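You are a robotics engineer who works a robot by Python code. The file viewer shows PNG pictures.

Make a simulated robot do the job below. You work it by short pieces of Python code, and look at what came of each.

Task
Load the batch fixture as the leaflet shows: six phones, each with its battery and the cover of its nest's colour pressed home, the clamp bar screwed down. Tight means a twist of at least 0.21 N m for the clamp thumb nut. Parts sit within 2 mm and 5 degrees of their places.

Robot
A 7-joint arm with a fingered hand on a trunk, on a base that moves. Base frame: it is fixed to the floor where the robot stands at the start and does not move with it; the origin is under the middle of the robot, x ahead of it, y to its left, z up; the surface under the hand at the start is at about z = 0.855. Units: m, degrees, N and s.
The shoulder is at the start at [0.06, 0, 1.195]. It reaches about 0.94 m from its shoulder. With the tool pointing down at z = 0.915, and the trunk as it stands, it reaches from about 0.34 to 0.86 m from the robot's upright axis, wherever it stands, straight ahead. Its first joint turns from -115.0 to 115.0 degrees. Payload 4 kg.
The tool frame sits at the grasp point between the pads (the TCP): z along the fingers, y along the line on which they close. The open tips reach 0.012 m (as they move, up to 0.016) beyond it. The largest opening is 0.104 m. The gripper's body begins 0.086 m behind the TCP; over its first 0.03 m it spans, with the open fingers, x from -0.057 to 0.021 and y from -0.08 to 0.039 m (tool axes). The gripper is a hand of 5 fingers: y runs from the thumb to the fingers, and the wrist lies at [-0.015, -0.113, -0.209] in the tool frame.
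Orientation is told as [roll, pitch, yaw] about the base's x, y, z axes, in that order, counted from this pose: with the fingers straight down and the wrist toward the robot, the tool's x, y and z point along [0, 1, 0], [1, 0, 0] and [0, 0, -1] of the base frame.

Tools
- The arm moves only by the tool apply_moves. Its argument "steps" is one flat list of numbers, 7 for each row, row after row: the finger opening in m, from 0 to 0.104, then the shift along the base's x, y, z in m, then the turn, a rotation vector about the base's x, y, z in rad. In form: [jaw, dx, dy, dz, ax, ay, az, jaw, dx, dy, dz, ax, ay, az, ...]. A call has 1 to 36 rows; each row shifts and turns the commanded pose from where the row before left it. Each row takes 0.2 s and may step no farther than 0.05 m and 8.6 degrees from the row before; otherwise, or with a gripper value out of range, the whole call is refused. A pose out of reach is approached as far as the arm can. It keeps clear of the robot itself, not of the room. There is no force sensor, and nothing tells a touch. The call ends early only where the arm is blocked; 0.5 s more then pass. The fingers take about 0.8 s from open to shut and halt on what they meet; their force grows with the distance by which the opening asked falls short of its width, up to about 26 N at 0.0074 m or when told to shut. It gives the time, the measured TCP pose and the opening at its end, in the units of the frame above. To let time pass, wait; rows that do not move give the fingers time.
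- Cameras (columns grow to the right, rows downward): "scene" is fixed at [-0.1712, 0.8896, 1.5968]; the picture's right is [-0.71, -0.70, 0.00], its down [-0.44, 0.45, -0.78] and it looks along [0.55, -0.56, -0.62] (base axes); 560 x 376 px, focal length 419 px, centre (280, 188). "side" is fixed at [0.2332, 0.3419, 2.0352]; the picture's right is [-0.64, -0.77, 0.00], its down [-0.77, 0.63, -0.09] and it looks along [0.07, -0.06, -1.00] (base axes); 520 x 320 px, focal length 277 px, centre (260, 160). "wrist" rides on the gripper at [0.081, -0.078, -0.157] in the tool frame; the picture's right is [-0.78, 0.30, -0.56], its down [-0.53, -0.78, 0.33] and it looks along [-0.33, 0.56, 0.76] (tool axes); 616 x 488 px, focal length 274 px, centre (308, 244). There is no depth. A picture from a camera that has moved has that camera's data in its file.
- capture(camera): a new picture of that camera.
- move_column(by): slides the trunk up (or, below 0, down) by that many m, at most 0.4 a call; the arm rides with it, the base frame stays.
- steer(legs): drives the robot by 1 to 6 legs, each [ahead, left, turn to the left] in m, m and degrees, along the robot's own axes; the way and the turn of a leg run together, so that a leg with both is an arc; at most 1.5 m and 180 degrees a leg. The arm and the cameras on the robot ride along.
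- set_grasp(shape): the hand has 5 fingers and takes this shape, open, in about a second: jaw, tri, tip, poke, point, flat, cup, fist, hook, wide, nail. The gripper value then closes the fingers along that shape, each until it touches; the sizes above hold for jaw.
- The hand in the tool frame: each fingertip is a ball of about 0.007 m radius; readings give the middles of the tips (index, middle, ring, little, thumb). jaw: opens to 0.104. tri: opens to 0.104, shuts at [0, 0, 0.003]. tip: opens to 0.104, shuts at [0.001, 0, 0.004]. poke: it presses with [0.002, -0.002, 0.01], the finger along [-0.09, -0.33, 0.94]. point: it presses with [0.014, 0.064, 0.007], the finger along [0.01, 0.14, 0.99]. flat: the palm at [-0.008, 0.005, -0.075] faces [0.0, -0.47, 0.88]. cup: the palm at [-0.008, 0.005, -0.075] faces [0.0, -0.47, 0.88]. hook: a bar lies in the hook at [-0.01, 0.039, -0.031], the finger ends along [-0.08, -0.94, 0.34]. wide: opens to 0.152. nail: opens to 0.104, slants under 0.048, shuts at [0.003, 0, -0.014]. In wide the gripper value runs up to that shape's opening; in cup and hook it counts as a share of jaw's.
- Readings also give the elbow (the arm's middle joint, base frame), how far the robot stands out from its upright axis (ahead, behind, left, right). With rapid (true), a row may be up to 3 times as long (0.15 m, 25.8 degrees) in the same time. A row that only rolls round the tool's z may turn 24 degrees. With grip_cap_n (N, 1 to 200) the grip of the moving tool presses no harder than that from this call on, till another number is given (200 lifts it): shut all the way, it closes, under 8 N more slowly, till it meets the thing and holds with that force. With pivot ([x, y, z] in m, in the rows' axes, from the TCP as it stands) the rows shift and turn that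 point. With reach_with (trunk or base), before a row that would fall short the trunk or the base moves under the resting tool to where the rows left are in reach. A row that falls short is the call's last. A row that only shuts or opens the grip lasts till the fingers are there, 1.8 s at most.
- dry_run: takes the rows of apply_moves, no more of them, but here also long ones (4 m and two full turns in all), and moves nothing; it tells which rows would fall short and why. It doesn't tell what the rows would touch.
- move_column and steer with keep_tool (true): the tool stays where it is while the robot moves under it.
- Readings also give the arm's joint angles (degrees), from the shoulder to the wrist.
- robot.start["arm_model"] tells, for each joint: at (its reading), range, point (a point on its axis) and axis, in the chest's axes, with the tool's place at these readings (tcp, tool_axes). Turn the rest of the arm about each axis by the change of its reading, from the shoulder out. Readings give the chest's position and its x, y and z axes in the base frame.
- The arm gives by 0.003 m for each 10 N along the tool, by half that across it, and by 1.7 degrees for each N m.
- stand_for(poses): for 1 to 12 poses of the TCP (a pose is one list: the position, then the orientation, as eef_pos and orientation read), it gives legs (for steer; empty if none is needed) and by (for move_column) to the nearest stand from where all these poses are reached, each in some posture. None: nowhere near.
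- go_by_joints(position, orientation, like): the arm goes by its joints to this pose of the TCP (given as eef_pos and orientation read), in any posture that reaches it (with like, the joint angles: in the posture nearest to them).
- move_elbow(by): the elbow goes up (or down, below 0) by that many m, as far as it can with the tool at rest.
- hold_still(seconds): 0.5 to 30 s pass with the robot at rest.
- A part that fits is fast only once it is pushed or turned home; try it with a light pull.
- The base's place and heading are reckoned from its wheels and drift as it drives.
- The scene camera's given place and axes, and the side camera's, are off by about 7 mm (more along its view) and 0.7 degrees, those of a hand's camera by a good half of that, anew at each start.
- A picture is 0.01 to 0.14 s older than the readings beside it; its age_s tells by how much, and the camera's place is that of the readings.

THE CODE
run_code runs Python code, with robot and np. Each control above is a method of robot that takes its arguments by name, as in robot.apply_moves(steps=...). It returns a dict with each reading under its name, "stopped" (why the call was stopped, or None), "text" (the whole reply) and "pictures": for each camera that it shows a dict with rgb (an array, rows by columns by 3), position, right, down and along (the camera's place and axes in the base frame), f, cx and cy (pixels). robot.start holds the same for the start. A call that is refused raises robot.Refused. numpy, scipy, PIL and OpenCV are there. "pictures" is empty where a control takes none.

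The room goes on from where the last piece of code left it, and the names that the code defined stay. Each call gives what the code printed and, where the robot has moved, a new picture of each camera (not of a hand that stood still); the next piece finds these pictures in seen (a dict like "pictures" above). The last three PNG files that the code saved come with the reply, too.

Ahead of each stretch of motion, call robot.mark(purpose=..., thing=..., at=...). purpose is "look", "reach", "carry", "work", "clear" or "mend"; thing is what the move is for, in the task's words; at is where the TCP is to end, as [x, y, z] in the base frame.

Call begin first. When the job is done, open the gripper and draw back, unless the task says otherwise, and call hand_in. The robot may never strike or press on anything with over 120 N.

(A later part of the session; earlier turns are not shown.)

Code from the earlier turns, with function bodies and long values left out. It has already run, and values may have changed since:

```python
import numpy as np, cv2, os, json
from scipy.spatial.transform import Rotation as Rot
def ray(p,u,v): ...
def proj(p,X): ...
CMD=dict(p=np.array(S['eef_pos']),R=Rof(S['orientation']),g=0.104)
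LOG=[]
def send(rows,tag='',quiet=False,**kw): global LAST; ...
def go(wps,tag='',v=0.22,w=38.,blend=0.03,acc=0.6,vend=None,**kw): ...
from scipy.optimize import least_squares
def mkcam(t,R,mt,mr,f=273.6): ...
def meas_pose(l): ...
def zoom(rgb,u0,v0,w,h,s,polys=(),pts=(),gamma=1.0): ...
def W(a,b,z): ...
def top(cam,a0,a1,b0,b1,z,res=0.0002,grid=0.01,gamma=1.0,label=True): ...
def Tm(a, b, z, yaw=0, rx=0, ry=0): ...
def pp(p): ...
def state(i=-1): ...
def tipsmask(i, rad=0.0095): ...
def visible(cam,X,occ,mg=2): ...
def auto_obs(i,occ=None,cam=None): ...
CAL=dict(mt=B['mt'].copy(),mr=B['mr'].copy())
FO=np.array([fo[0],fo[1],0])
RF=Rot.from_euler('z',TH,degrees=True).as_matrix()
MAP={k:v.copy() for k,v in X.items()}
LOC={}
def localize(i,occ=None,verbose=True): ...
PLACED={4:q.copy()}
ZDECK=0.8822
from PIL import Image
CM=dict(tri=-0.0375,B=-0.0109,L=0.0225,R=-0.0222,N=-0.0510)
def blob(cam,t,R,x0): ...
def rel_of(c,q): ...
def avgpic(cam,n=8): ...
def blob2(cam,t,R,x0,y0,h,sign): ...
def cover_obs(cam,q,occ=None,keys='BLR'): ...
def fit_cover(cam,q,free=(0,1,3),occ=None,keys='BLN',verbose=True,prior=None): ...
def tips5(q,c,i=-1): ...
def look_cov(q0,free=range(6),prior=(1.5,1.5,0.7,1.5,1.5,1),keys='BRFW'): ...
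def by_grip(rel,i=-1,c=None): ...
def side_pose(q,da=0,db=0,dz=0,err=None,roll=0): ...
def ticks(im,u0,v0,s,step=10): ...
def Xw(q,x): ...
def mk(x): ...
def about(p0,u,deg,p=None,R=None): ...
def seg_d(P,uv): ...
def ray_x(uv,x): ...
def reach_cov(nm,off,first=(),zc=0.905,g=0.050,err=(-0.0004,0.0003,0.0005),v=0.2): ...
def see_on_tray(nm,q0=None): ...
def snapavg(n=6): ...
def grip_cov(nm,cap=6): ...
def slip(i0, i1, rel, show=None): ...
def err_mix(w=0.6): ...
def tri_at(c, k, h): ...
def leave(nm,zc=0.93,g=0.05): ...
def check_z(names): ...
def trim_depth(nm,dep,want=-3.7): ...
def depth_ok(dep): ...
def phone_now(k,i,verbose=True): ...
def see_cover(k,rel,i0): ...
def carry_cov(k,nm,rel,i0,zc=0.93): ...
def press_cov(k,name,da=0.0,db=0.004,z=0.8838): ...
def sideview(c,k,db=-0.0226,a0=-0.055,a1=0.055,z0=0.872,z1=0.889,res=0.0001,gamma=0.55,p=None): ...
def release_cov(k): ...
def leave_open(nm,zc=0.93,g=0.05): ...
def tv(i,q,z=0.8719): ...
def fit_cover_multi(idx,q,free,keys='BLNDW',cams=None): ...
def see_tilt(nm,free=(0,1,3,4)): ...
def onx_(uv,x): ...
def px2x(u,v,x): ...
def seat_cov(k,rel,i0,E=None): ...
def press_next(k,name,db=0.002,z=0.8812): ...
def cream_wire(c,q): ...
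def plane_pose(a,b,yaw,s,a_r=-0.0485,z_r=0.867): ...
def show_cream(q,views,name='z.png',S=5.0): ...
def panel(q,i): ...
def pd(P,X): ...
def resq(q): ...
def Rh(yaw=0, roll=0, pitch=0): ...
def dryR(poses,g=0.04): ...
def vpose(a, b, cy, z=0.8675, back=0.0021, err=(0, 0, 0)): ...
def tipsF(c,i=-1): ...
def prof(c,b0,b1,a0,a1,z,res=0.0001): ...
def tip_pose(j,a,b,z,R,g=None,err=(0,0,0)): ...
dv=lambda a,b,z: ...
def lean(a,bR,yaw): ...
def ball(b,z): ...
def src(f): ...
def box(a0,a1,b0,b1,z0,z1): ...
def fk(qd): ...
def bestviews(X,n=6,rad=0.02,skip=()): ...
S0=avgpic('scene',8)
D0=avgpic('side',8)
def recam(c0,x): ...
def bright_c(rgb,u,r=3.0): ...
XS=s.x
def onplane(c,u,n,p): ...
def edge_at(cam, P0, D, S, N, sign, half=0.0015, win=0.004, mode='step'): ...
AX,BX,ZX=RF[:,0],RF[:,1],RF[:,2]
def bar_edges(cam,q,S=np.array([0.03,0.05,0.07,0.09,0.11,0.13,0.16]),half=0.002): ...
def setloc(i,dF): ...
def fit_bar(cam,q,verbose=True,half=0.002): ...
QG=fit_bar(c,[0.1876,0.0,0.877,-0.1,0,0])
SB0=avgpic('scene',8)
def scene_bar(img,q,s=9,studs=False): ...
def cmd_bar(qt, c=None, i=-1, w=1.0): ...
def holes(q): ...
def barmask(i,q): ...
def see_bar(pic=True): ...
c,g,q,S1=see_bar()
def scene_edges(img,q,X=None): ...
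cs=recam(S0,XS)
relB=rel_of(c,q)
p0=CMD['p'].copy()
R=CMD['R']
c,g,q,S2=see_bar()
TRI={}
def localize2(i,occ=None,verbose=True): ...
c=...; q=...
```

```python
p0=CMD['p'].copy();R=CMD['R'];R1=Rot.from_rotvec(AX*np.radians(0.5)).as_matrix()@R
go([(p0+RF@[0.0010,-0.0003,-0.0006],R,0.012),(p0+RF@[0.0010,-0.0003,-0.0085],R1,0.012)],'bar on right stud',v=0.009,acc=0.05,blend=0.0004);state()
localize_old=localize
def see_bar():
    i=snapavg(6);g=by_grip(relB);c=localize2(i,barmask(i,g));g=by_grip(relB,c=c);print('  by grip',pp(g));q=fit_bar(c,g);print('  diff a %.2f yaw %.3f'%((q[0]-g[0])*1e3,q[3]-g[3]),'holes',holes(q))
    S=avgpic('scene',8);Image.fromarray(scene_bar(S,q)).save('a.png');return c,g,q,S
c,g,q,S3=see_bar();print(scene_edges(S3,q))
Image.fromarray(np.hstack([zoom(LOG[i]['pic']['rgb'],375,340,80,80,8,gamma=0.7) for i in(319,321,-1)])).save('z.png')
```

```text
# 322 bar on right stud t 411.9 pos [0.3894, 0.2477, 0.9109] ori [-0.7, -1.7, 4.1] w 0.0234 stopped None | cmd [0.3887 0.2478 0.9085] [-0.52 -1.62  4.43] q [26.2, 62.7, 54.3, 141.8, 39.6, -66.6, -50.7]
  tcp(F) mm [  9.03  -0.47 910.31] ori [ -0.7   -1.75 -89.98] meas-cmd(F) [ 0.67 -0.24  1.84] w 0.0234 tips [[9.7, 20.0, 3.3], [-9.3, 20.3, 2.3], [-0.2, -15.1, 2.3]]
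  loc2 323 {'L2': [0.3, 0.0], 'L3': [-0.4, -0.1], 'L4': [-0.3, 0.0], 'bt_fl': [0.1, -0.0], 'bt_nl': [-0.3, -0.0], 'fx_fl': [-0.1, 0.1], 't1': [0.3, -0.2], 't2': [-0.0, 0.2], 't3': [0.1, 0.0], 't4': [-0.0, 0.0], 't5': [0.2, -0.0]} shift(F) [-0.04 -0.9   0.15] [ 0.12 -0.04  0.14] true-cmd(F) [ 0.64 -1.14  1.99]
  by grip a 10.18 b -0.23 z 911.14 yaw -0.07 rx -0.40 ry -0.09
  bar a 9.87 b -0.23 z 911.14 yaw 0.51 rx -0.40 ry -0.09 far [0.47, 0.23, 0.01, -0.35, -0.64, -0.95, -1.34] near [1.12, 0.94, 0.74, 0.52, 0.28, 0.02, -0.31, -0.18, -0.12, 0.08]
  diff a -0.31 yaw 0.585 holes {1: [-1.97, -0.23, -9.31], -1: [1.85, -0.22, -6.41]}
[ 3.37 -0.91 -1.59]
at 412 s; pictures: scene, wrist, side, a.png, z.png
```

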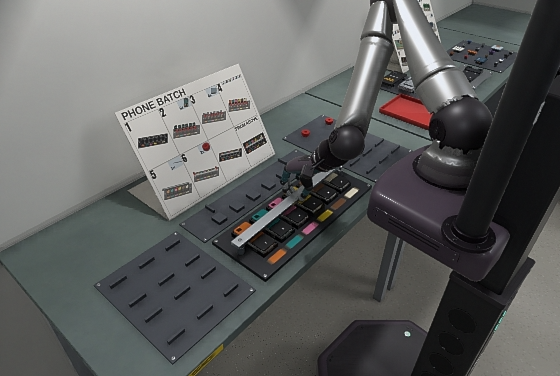

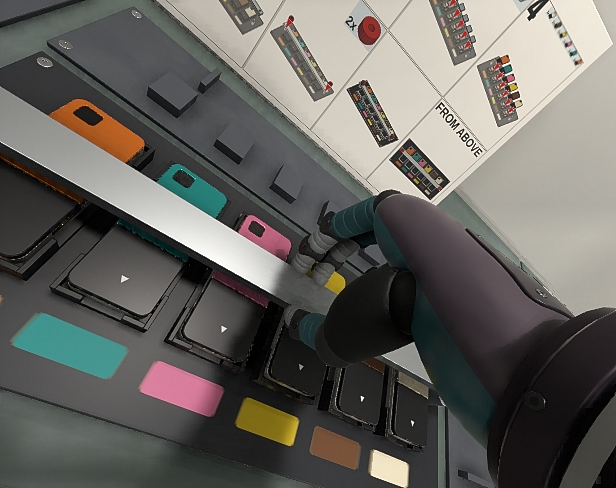

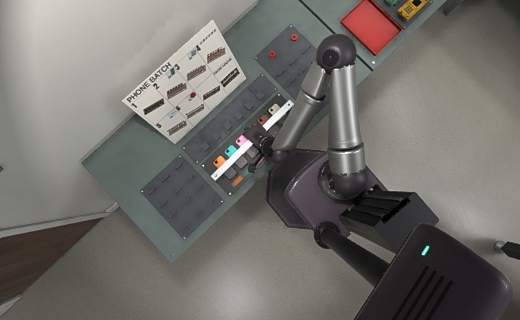

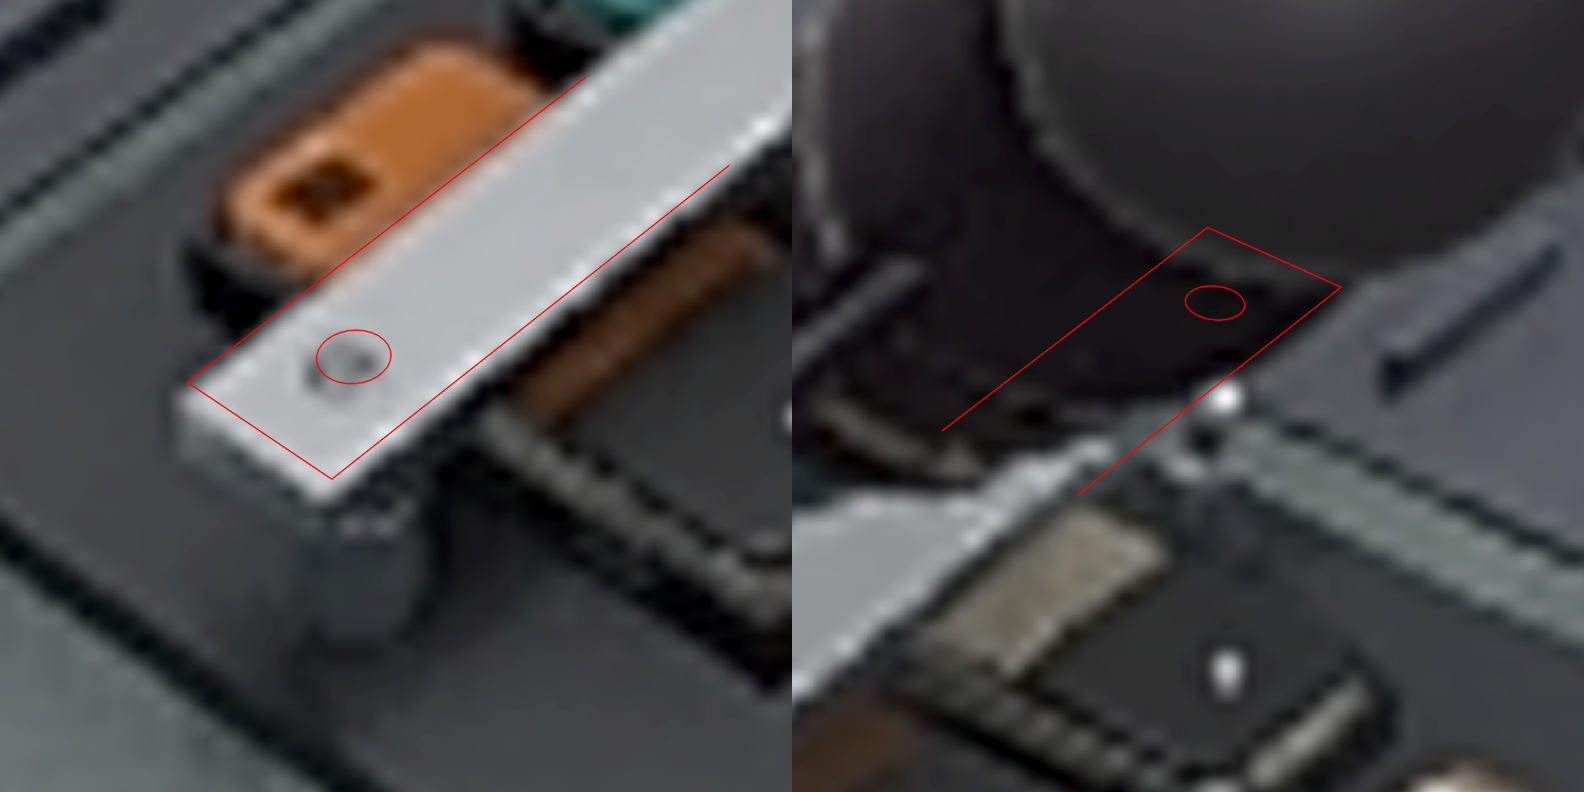

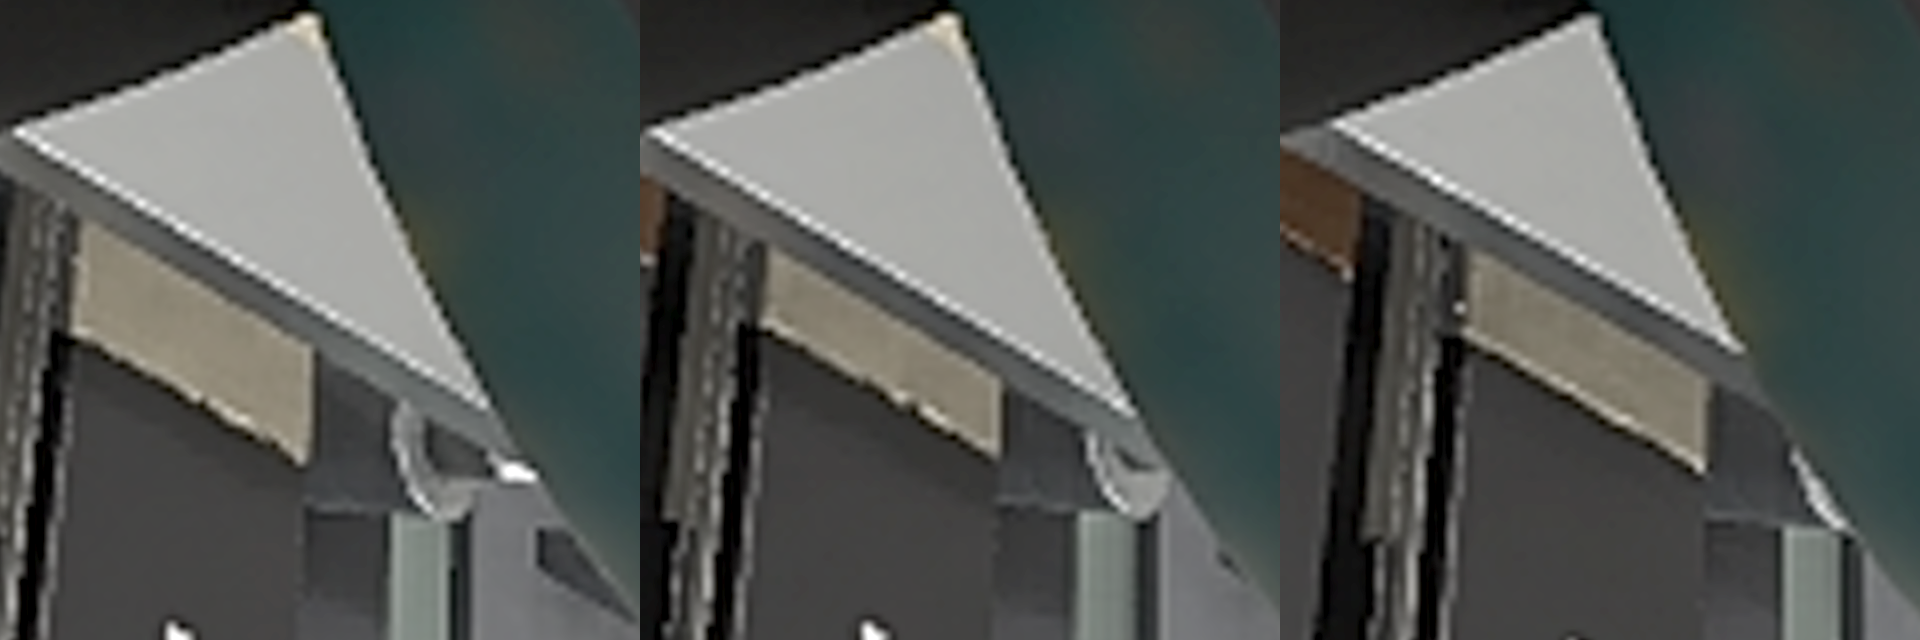

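```python
def px_edges(cam,q,spec):
    t,R=Tm(*q);out=[]
    for (P0,D,S,N,sg,half,win,bias) in spec:
        P0,D,N=map(np.array,(P0,D,N));e=edge_at(cam,t+R@P0,R@D,S,R@N,sg,half,win)[:,0]
        for s_,e_ in zip(S,e): out.append((proj(cam,t+R@(P0+D*s_+N*(e_-bias))),P0+D*s_,N))
    return out
def plane_res(cam,q,obs):
    t,R=Tm(*q);C0=R.T@(np.array(cam['position'])-t);r=[]
    for uv,P,N in obs:
        d=R.T@ray(cam,*uv);X=C0+d*(P[2]-C0[2])/d[2];r.append((X-P)@N*1e3)
    return np.array(r)
SW=[([0.013,0,0],[0,1,0],[0.035,0.05,0.07,0.09,0.11,0.13,0.155],[1,0,0],-1,0.0015,0.004,-0.0001),
    ([-0.013,0,0],[0,1,0],[0.035,0.05,0.07,0.09,0.11,0.13,0.15,-0.105,-0.12,-0.135],[1,0,0],1,0.0015,0.004,0.0001)]
SS=[([0,0.2248,0],[1,0,0],[0.],[0,1,0],-1,0.005,0.008,-0.00047),([0.013,0,0],[0,1,0],[0.18],[1,0,0],-1,0.005,0.03,0.00145),([-0.013,0,0],[0,1,0],[0.18],[1,0,0],1,0.005,0.03,0.0003)]
def fit_bar2(cam,S,q0,prior=(3,0.3,0.5,1,3,0.7)):
    cs=recam(S,XS);q=np.array(q0,float);q0=q.copy();sc=np.array([1e-3,1e-3,1e-3,1,1,1])
    for it in range(4):
        ow=px_edges(cam,q,SW);os_=px_edges(cs,q,SS)
        s=least_squares(lambda p:np.r_[plane_res(cam,p,ow)/0.07,plane_res(cs,p,os_)/0.2,(p-q0)/sc/np.array(prior)],q,x_scale=sc,loss='soft_l1');q=s.x
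    print('  bar2',pp(q),'wrist',plane_res(cam,q,ow).round(2).tolist(),'scene',plane_res(cs,q,os_).round(2).tolist(),'\n   holes',holes(q));return q
for i,S_,q_ in ((319,S1,None),(321,S2,None),(323,S3,-2.1)):
    g=by_grip(relB,c=LOC[i])
    if q_: g[4]=q_
    q=fit_bar2(LOC[i],S_,g)
Image.fromarray(top(LOC[323],-0.02,0.04,-0.17,0.2,0.911,res=0.0002,grid=0.01,gamma=0.8)).save('z.png')
D1=avgpic('side',8)
Image.fromarray(np.hstack([zoom(D['rgb'],200,88,110,105,8,gamma=0.8) for D in(D0,D1)])).save('a.png')
```

```text
bar2 a 10.18 b -0.85 z 925.17 yaw -0.09 rx -1.11 ry -0.01 wrist [-0.04, 0.08, 0.07, -0.03, -0.0, -0.06, 0.01, 0.04, 0.03, 0.03, 0.02, 0.01, -0.04, -0.1, -0.03, -0.01, -0.0] scene [0.04, 0.09, 0.16] 
   holes {1: [0.51, -1.0, 2.13], -1: [-0.05, -0.94, 10.21]}
  bar2 a 9.07 b 0.49 z 918.65 yaw -0.24 rx -1.20 ry -0.19 wrist [-0.03, -0.05, 0.08, -0.0, 0.04, 0.02, -0.02, 0.03, 0.04, 0.03, 0.02, 0.02, -0.03, -0.1, -0.04, -0.01, 0.01] scene [-0.02, -0.09, -0.1] 
   holes {1: [-0.02, 0.31, -4.7], -1: [-1.69, 0.39, 4.0]}
  bar2 a 11.20 b -0.35 z 911.03 yaw 0.35 rx -2.05 ry 0.65 wrist [-0.03, -0.04, 0.05, 0.0, 0.02, 0.04, -0.05, 0.05, 0.02, 0.05, 0.04, 0.01, -0.03, -0.08, -0.05, -0.0, 0.0] scene [-0.05, -0.08, -0.07] 
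   holes {1: [-0.28, -0.77, -15.39], -1: [2.54, -0.5, -0.54]}
at 412 s; pictures: z.png, a.png
```

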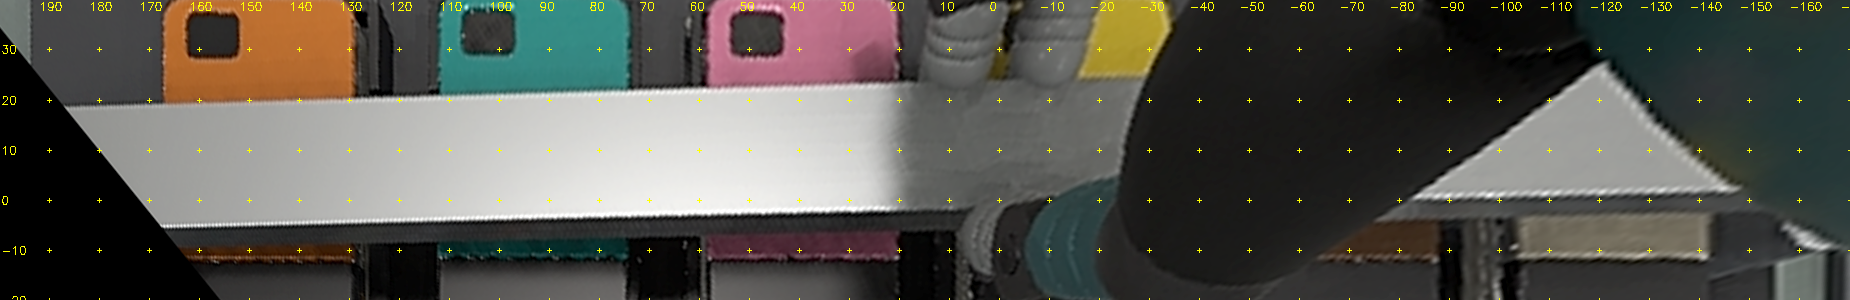

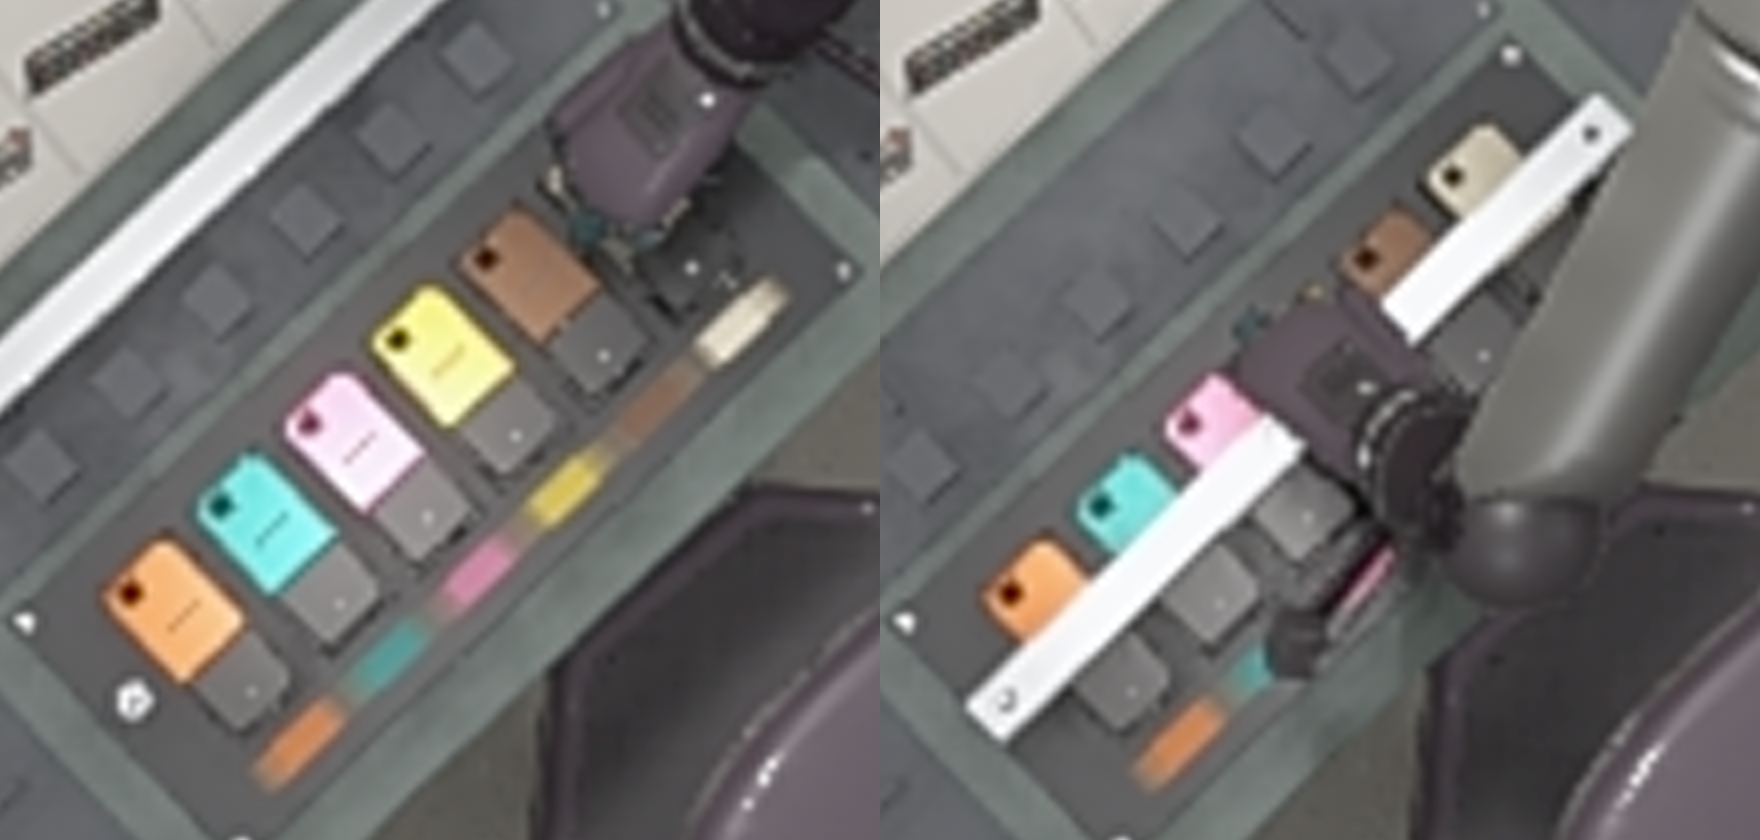

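```python
D1=avgpic('side',16)
x=np.zeros(6)
for it in range(3):
    cd=recam(D1,x);ob={}
    for k,X in MAP.items():
        if k[0] in 'hL':continue
        u0=proj(cd,X);u=bright_c(D1['rgb'],u0,3.5 if it==0 else 1.8)
        if u is not None and np.linalg.norm(u-u0)<(3 if it==0 else 0.8):ob[k]=u
    Xs=np.array([MAP[k] for k in ob]);uv=np.array(list(ob.values()))
    x=least_squares(lambda x:np.r_[(proj(recam(D1,x),Xs)-uv).ravel()/0.15,x[:3]/0.008,x[3:]/0.012],x,loss='cauchy').x
XD=x;cd=recam(D1,XD);print(XD.round(4),{k:(proj(cd,MAP[k])-v).round(2).tolist() for k,v in ob.items()})
def side_off(D,q):
    cd=recam(D,XD);t,R=Tm(*q);o=[]
    for s_,w_ in((0.2,0.018),(0.08,0.03),(-0.13,0.01),(-0.205,0.014)):
        f=edge_at(cd,t+R@[0.013,0,0],R[:,1],[s_],R[:,0],-1,0.009,w_)[0,0];n=edge_at(cd,t+R@[-0.013,0,0],R[:,1],[s_],R[:,0],1,0.009,w_)[0,0];o.append((s_,round((f+n)/2*1e3,2),round((f-n)*1e3,2)))
    return o
print(side_off(D1,q))
cd0=recam(D0,XD)
print('cover far ends',[round(edge_at(cd0,W(PLACED[k][0]+0.0513,PLACED[k][1]-0.006,0.8844),BX,[0],AX,-1,0.009,0.009)[0,0]*1e3,2) for k in range(5)],[round(edge_at(cd,W(PLACED[k][0]+0.0513,PLACED[k][1]-0.006,0.8844),BX,[0],AX,-1,0.009,0.009)[0,0]*1e3,2) for k in (0,1,2,4,5)])
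```

```text
[-0.0062  0.0016 -0.003   0.001  -0.0021 -0.0031] {'bt_fl': [-0.19, -0.11], 'bt_fr': [-0.21, 0.31], 'bt_nl': [-0.07, 0.23], 'bt_nr': [0.0, -0.16], 'cv_fl': [0.33, 0.31], 'cv_fr': [0.02, -0.04], 'fx_fl': [0.31, -0.02], 'fx_fr': [-0.0, 0.06], 'fx_nl': [0.0, 0.14], 'ph_fr': [-0.05, -0.08], 'ph_nl': [0.3, -0.41], 'ph_nr': [0.36, 0.01]}
[(0.2, np.float64(0.04), np.float64(1.99)), (0.08, np.float64(0.53), np.float64(1.15)), (-0.13, np.float64(0.16), np.float64(2.89)), (-0.205, np.float64(0.4), np.float64(1.5))]
cover far ends [np.float64(-0.09), np.float64(-0.41), np.float64(-0.11), np.float64(-0.09), np.float64(-1.45)] [np.float64(-0.1), np.float64(-0.46), np.float64(-0.15), np.float64(-1.54), np.float64(0.45)]
at 412 s; pictures: none, as the robot has not moved
```

```python
QP=q.copy();relB=rel_of(c,q)
p0=CMD['p'].copy();R=CMD['R'];R1=Rot.from_rotvec(AX*np.radians(0.9)).as_matrix()@R
robot.mark(purpose='mend',thing='clamp bar: right hole onto its stud',at=list(p0+RF@[-0.002,0.0004,-0.0008]))
d=RF@np.array([-0.002,0.0004,-0.0008]);rv=AX*np.radians(0.9)
send([[0.012,*(d/7),*(rv/7)]]*7,'slide bar');state()
def see_bar(rx=None):
    i=snapavg(6);g=by_grip(relB);c=localize2(i,barmask(i,g),verbose=False);g=by_grip(relB,c=c);print('  by grip',pp(g),holes(g),'true-cmd',(((c['t']-LOG[i]['cmd_p'])@RF)*1e3).round(2))
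    S=avgpic('scene',8);best=None
    q0=g.copy()
    if rx is not None:q0[4]=rx
    q=fit_bar2(c,S,q0);D=avgpic('side',12);print('  side',np.array(side_off(D,q))[:,1])
    Image.fromarray(np.hstack([scene_bar(S,q,s=6),zoom(D['rgb'],277,93,24,24,22,gamma=0.8)])).save('a.png');return c,g,q,S
c,g,q,S4=see_bar(rx=-1.6)
```

```text
# 324 slide bar t 413.7 pos [0.388, 0.2448, 0.9082] ori [0.0, -1.8, 4.2] w 0.0239 stopped None | cmd [0.3867 0.2481 0.9077] [ 0.38 -1.63  4.41] q [26.8, 63.3, 53.7, 142.2, 37.8, -66.6, -50.0]
  tcp(F) mm [  7.37  -2.27 908.5 ] ori [ -0.04  -1.79 -89.89] meas-cmd(F) [ 1.01 -2.44  0.84] w 0.0239 tips [[8.1, 19.8, 3.2], [-9.3, 20.3, 2.3], [-0.2, -15.1, 2.3]]
  by grip a 9.47 b -0.96 z 908.22 yaw 0.39 rx -1.35 ry 0.64 {1: [-2.13, -1.18, -15.65], -1: [0.94, -1.06, -5.9]} true-cmd [ 0.91 -2.14 -0.03]
  bar2 a 9.30 b -1.07 z 908.11 yaw -0.17 rx -1.10 ry 0.65 wrist [-0.02, -0.06, 0.06, 0.01, 0.01, 0.06, -0.03, 0.03, 0.03, 0.03, 0.03, 0.02, -0.03, -0.08, -0.02, -0.02, 0.0] scene [-0.05, -0.13, -0.15] 
   holes {1: [-0.25, -1.22, -14.87], -1: [-1.27, -1.15, -6.9]}
  side [-0.07  0.31  0.49  0.93]
at 414 s; pictures: scene, wrist, side, a.png
```

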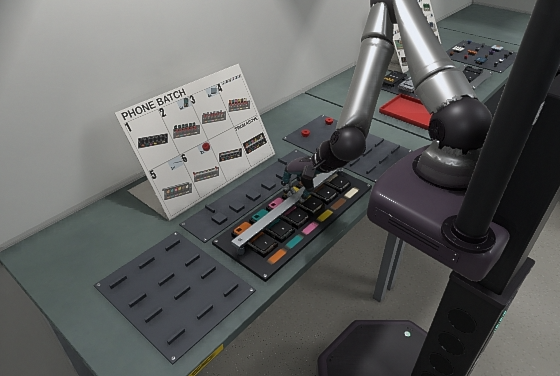

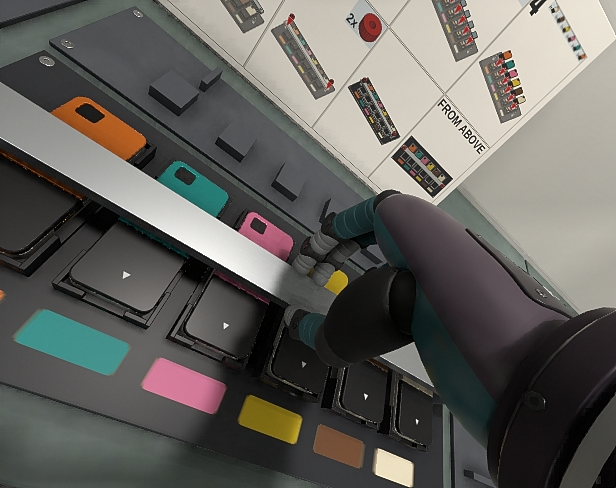

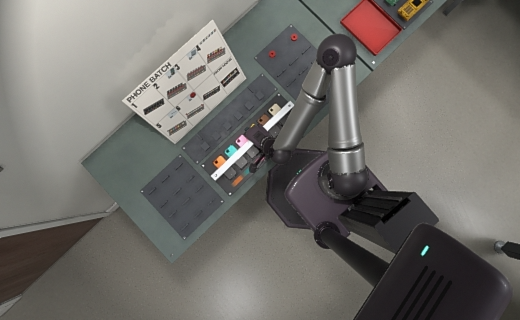

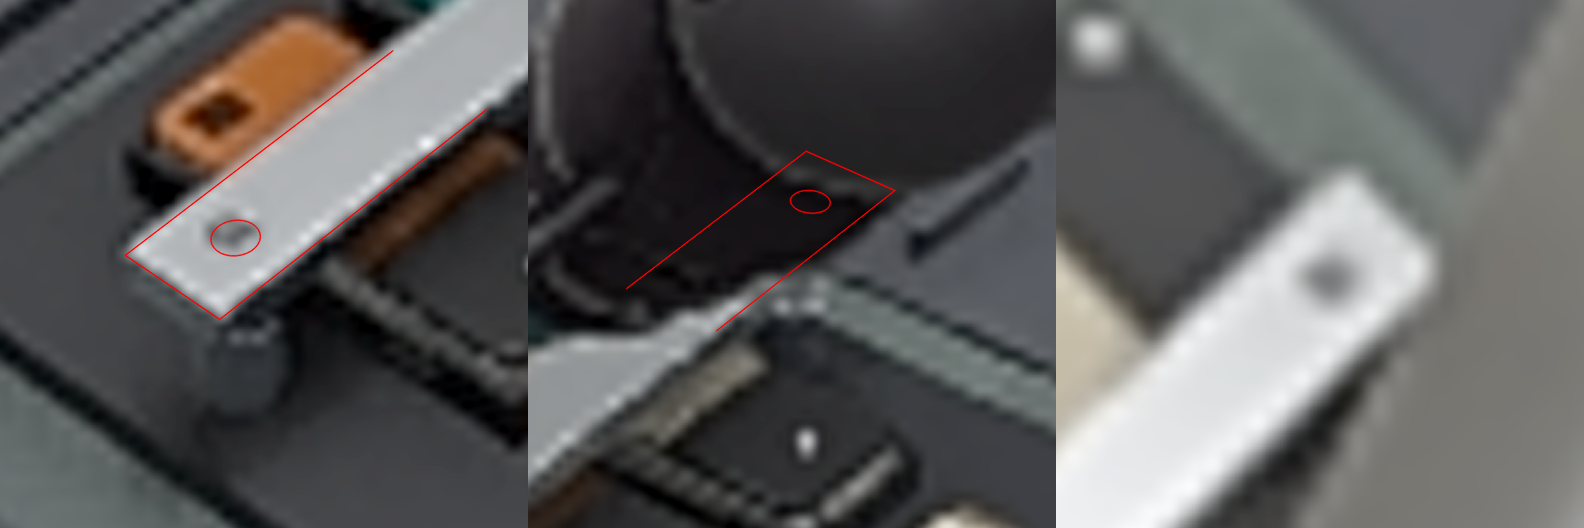

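```python
relB=rel_of(c,q)
p0=CMD['p'].copy();R=CMD['R'];R1=Rot.from_rotvec(AX*np.radians(1.0)).as_matrix()@R
tgt=p0+RF@[0.0002,0.0,-0.0136]
robot.mark(purpose='carry',thing='clamp bar',at=list(tgt))
go([(p0+RF@[0.0002,0,-0.007],R1,0.012),(tgt,R1,0.012)],'bar down',v=0.014,acc=0.06,blend=0.001,w=4);state()
c,g,q,S5=see_bar();print(tipsF(c))
```

```text
# 326 bar down t 415.1 pos [0.3876, 0.2468, 0.9016] ori [1.2, -2.4, 4.2] w 0.0246 stopped None | cmd [0.3869 0.2481 0.8941] [ 1.38 -1.63  4.38] q [27.0, 65.0, 52.2, 142.0, 34.6, -66.9, -48.6]
  tcp(F) mm [  7.57  -0.97 901.66] ori [  1.16  -2.39 -89.86] meas-cmd(F) [ 1.01 -1.14  7.59] w 0.0246 tips [[9.0, 19.7, 3.6], [-9.3, 20.3, 2.3], [-0.2, -15.1, 2.3]]
  by grip a 9.30 b -0.93 z 902.40 yaw -0.17 rx -0.00 ry 0.05 {1: [-0.11, -0.85, -16.61], -1: [-1.21, -0.86, -16.59]} true-cmd [ 0.71 -1.99  7.83]
  bar2 a 9.89 b -1.23 z 903.02 yaw 0.02 rx 0.18 ry -0.31 wrist [0.03, -0.0, 0.08, 0.03, -0.01, 0.0, -0.1, 0.03, 0.03, 0.02, 0.04, 0.02, -0.01, -0.08, -0.02, -0.03, -0.02] scene [-0.11, -0.36, -0.01] 
   holes {1: [-0.13, -1.12, -15.32], -1: [0.12, -1.12, -16.63]}
  side [-0.11 -0.17 -0.7  -0.35]
[[27.1, 7.3, 899.3], [27.7, -11.0, 900.2], [-7.7, -2.0, 899.0]]
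at 415 s; pictures: scene, wrist, side, a.png
```

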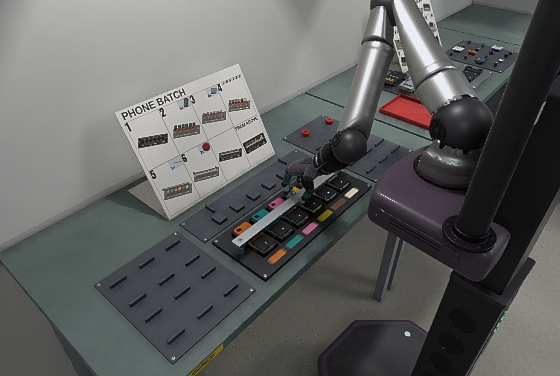

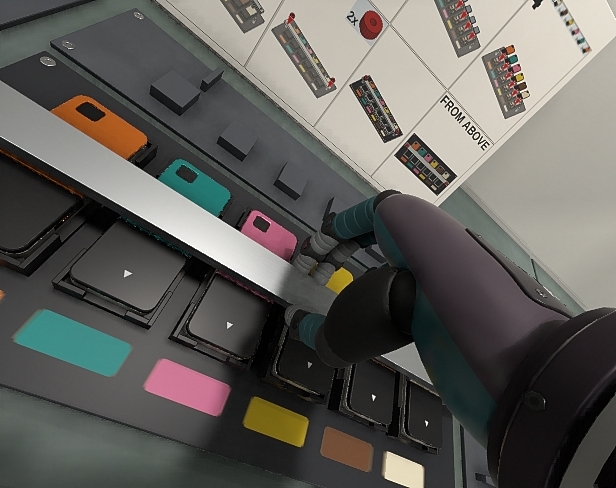

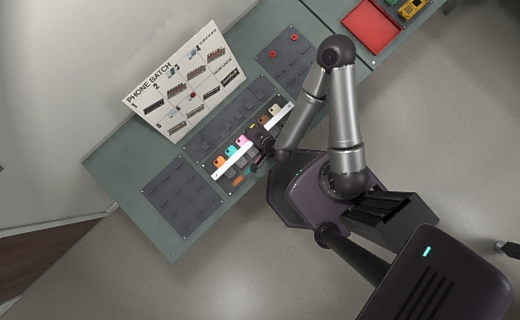

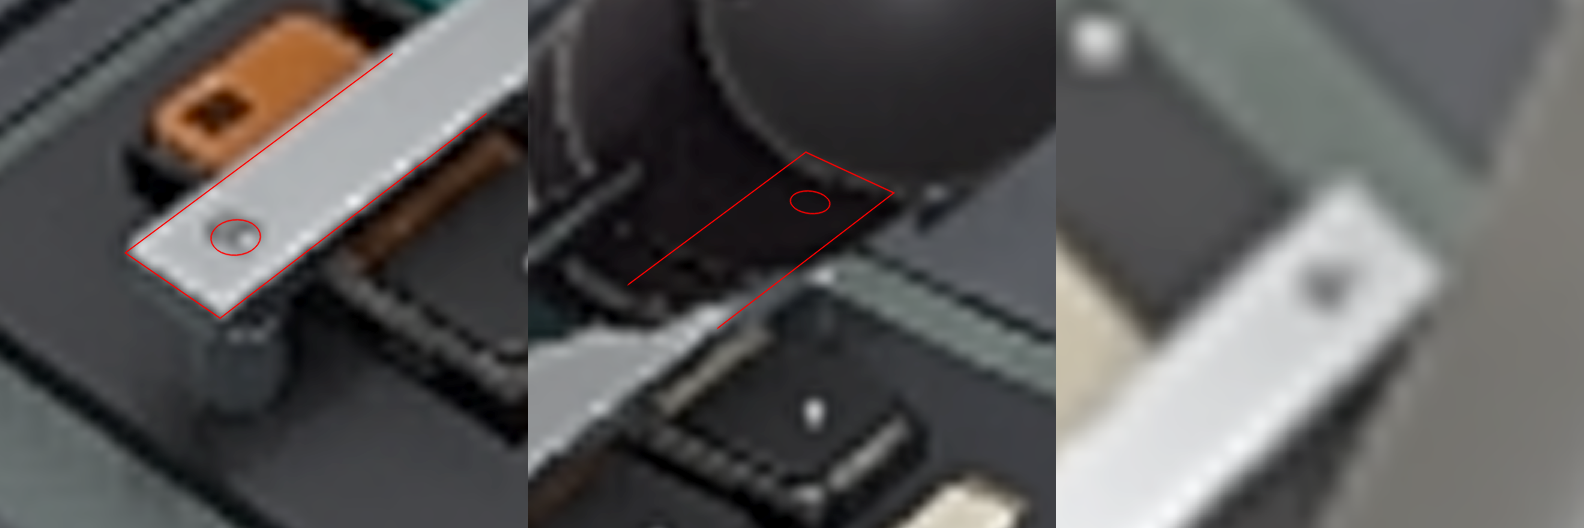

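```python
X=W(0.175,-0.19,0.862);ims=[];info=[]
cand=[]
for i in sorted(LOC):
    if i>311:continue
    cc=LOC[i];u=proj(cc,X);dv=X-np.array(cc['position'])
    if dv@np.array(cc['along'])<0.05 or not(20<u[0]<596 and 20<u[1]<470) or tipsmask(i)[int(u[1]),int(u[0])]:continue
    dF=dv@RF;cand.append((np.degrees(np.arctan2(-dF[2],abs(dF[0]))),np.linalg.norm(dv),i))
cand.sort();print([(round(a),round(d*1e3),i) for a,d,i in cand[:25]])
sel=[]
for a,d,i in cand:
    if d<0.36 and all(np.linalg.norm(np.array(LOC[i]['position'])-LOC[j]['position'])>0.03 for j in sel):sel.append(i)
def elev(cam,a,b0,b1,z0,z1,res=0.0002,gamma=0.5):
    Z,B=np.meshgrid(z1-(np.arange(round((z1-z0)/res))+.5)*res,b1-(np.arange(round((b1-b0)/res))+.5)*res,indexing='ij')
    uv=proj(cam,FO+np.stack([np.full_like(Z,a),B,Z],-1)@RF.T).astype(np.float32);im=cv2.remap(cam['rgb'],uv[...,0]-.5,uv[...,1]-.5,cv2.INTER_CUBIC)
    return (255*(im/255.)**gamma).astype(np.uint8)
Image.fromarray(np.vstack([elev(LOC[i],0.1723,-0.24,0.1,0.845,0.882) for i in sel[:7]])).save('a.png');print(sel[:7])
Image.fromarray(zoom(LOG[315]['pic']['rgb'],60,0,330,210,5.5,gamma=1.0)).save('b.png')
```

```text
[(26, 353, 274), (26, 353, 272), (32, 454, 214), (32, 454, 215), (32, 454, 287), (33, 440, 285), (33, 447, 217), (33, 444, 221), (33, 444, 219), (33, 442, 295), (34, 440, 303), (34, 442, 291), (34, 440, 301), (34, 442, 293), (34, 440, 299), (34, 442, 297), (34, 442, 289), (34, 303, 28), (34, 303, 30), (35, 304, 29), (35, 300, 32), (35, 299, 27), (37, 300, 26), (37, 282, 23), (37, 282, 24)]
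[274, 28, 160, 163, 245]
at 415 s; pictures: a.png, b.png
```

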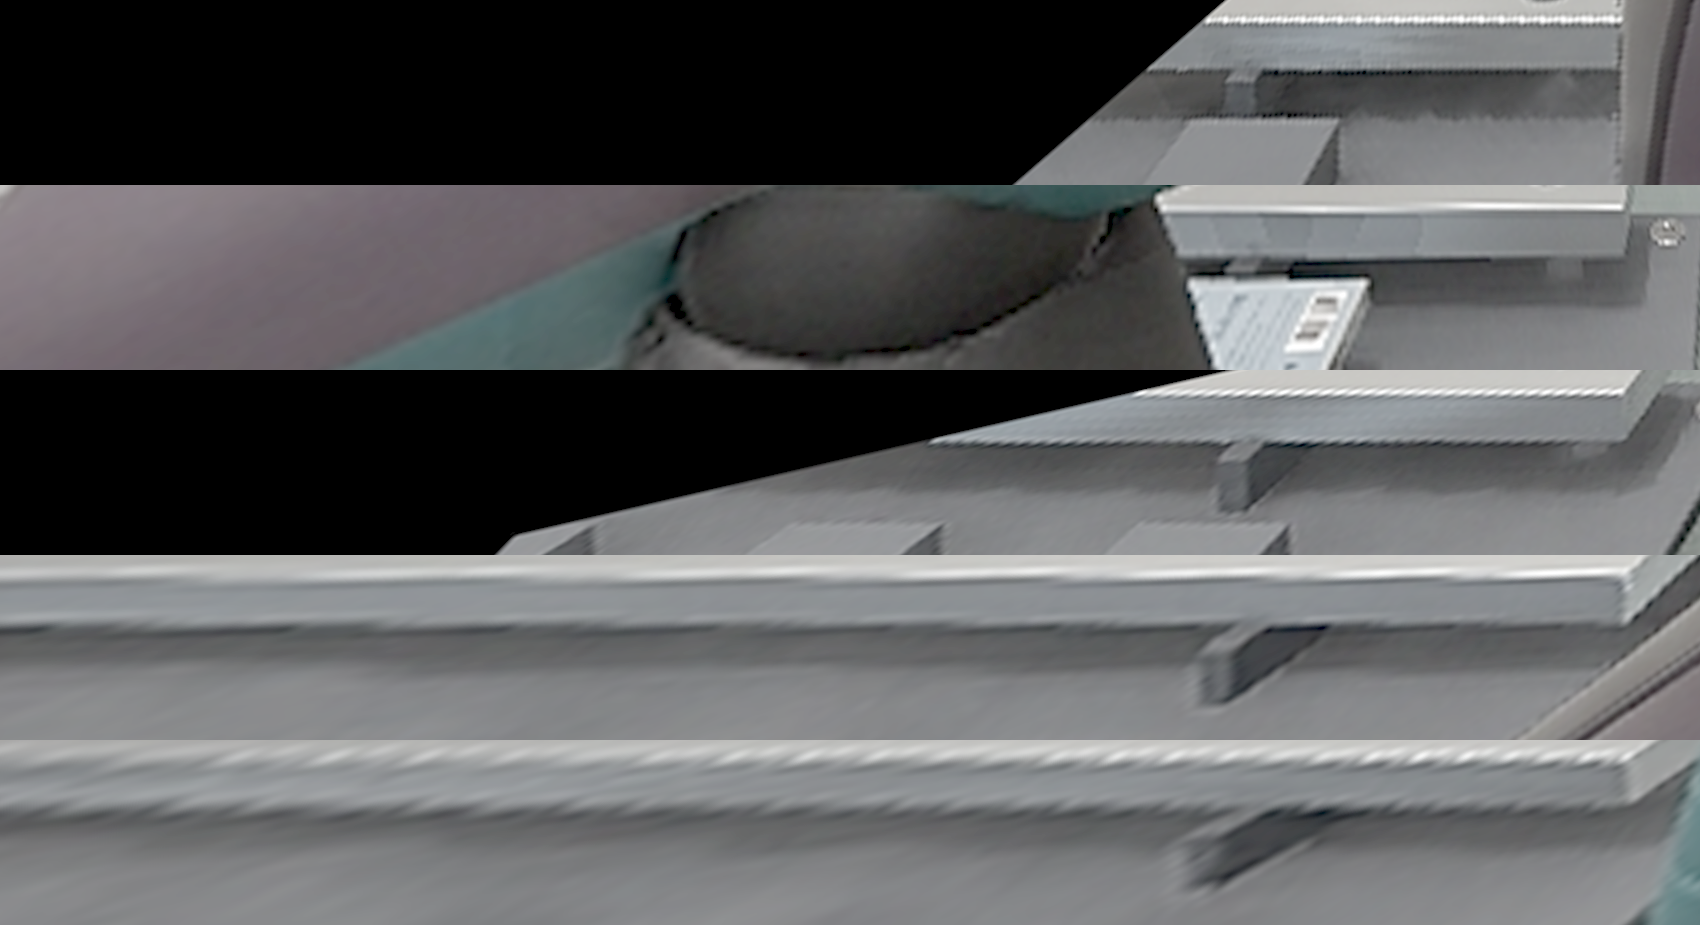

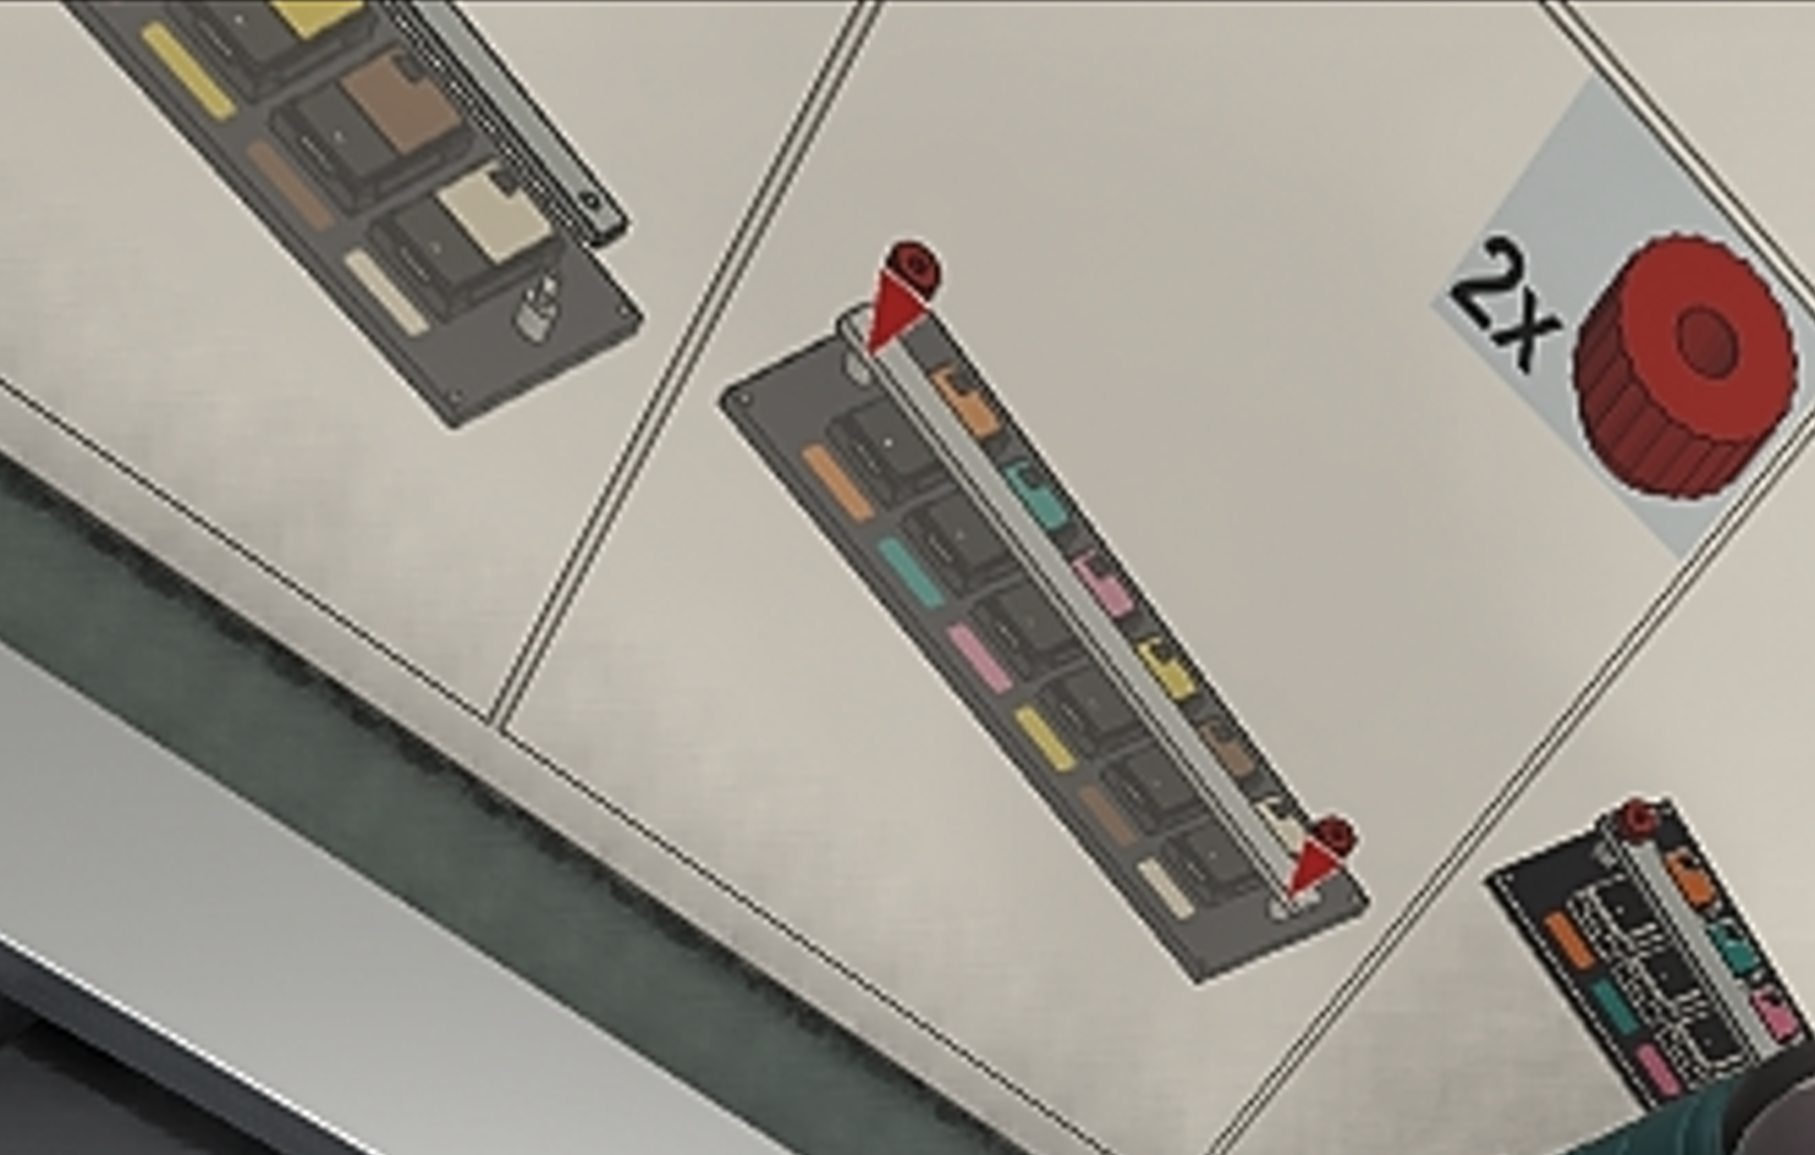

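```python
relB=rel_of(c,q)
p0=CMD['p'].copy();R=CMD['R']
robot.mark(purpose='mend',thing='clamp bar: centre it on the studs',at=list(p0+RF@[0,0.0016,0.005]))
rows=[[0.012,*(RF@np.array(d)*1e-3),0,0,0] for d in([0,0,2],[0,0,2.2],[0,0.2,1.0],[0,0.35,0],[0,0.35,0],[0,0.35,0],[0,0.35,0])]
send(rows,'centre bar');state()
c,g,q,S6=see_bar();print(tipsF(c))
```

```text
# 328 centre bar t 416.8 pos [0.3888, 0.247, 0.9041] ori [1.2, -1.9, 4.2] w 0.0245 stopped None | cmd [0.3868 0.2497 0.8993] [ 1.38 -1.63  4.38] q [26.9, 64.5, 52.5, 142.0, 35.5, -66.5, -48.8]
  tcp(F) mm [  7.86  -0.94 903.09] ori [  1.11  -1.94 -89.93] meas-cmd(F) [ 1.3  -2.71  3.82] w 0.0245 tips [[9.0, 19.7, 3.6], [-9.3, 20.3, 2.3], [-0.2, -15.1, 2.3]]
  by grip a 10.03 b -1.03 z 903.85 yaw -0.08 rx 0.14 ry 0.08 {1: [0.31, -0.93, -14.64], -1: [-0.17, -0.94, -15.67]} true-cmd [ 0.84 -3.39  3.47]
  bar2 a 9.48 b -1.27 z 903.88 yaw -0.11 rx -0.06 ry 0.07 wrist [-0.01, -0.02, 0.1, 0.01, -0.01, 0.04, -0.04, 0.03, 0.04, 0.02, 0.03, 0.02, -0.02, -0.07, -0.02, -0.04, 0.0] scene [-0.09, -0.38, -0.12] 
   holes {1: [-0.14, -1.2, -15.33], -1: [-0.82, -1.21, -14.91]}
  side [-0.15 -0.01 -0.2   0.43]
[[27.2, 7.5, 900.0], [27.8, -10.9, 901.0], [-7.6, -1.8, 899.9]]
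at 417 s; pictures: scene, wrist, side, a.png
```

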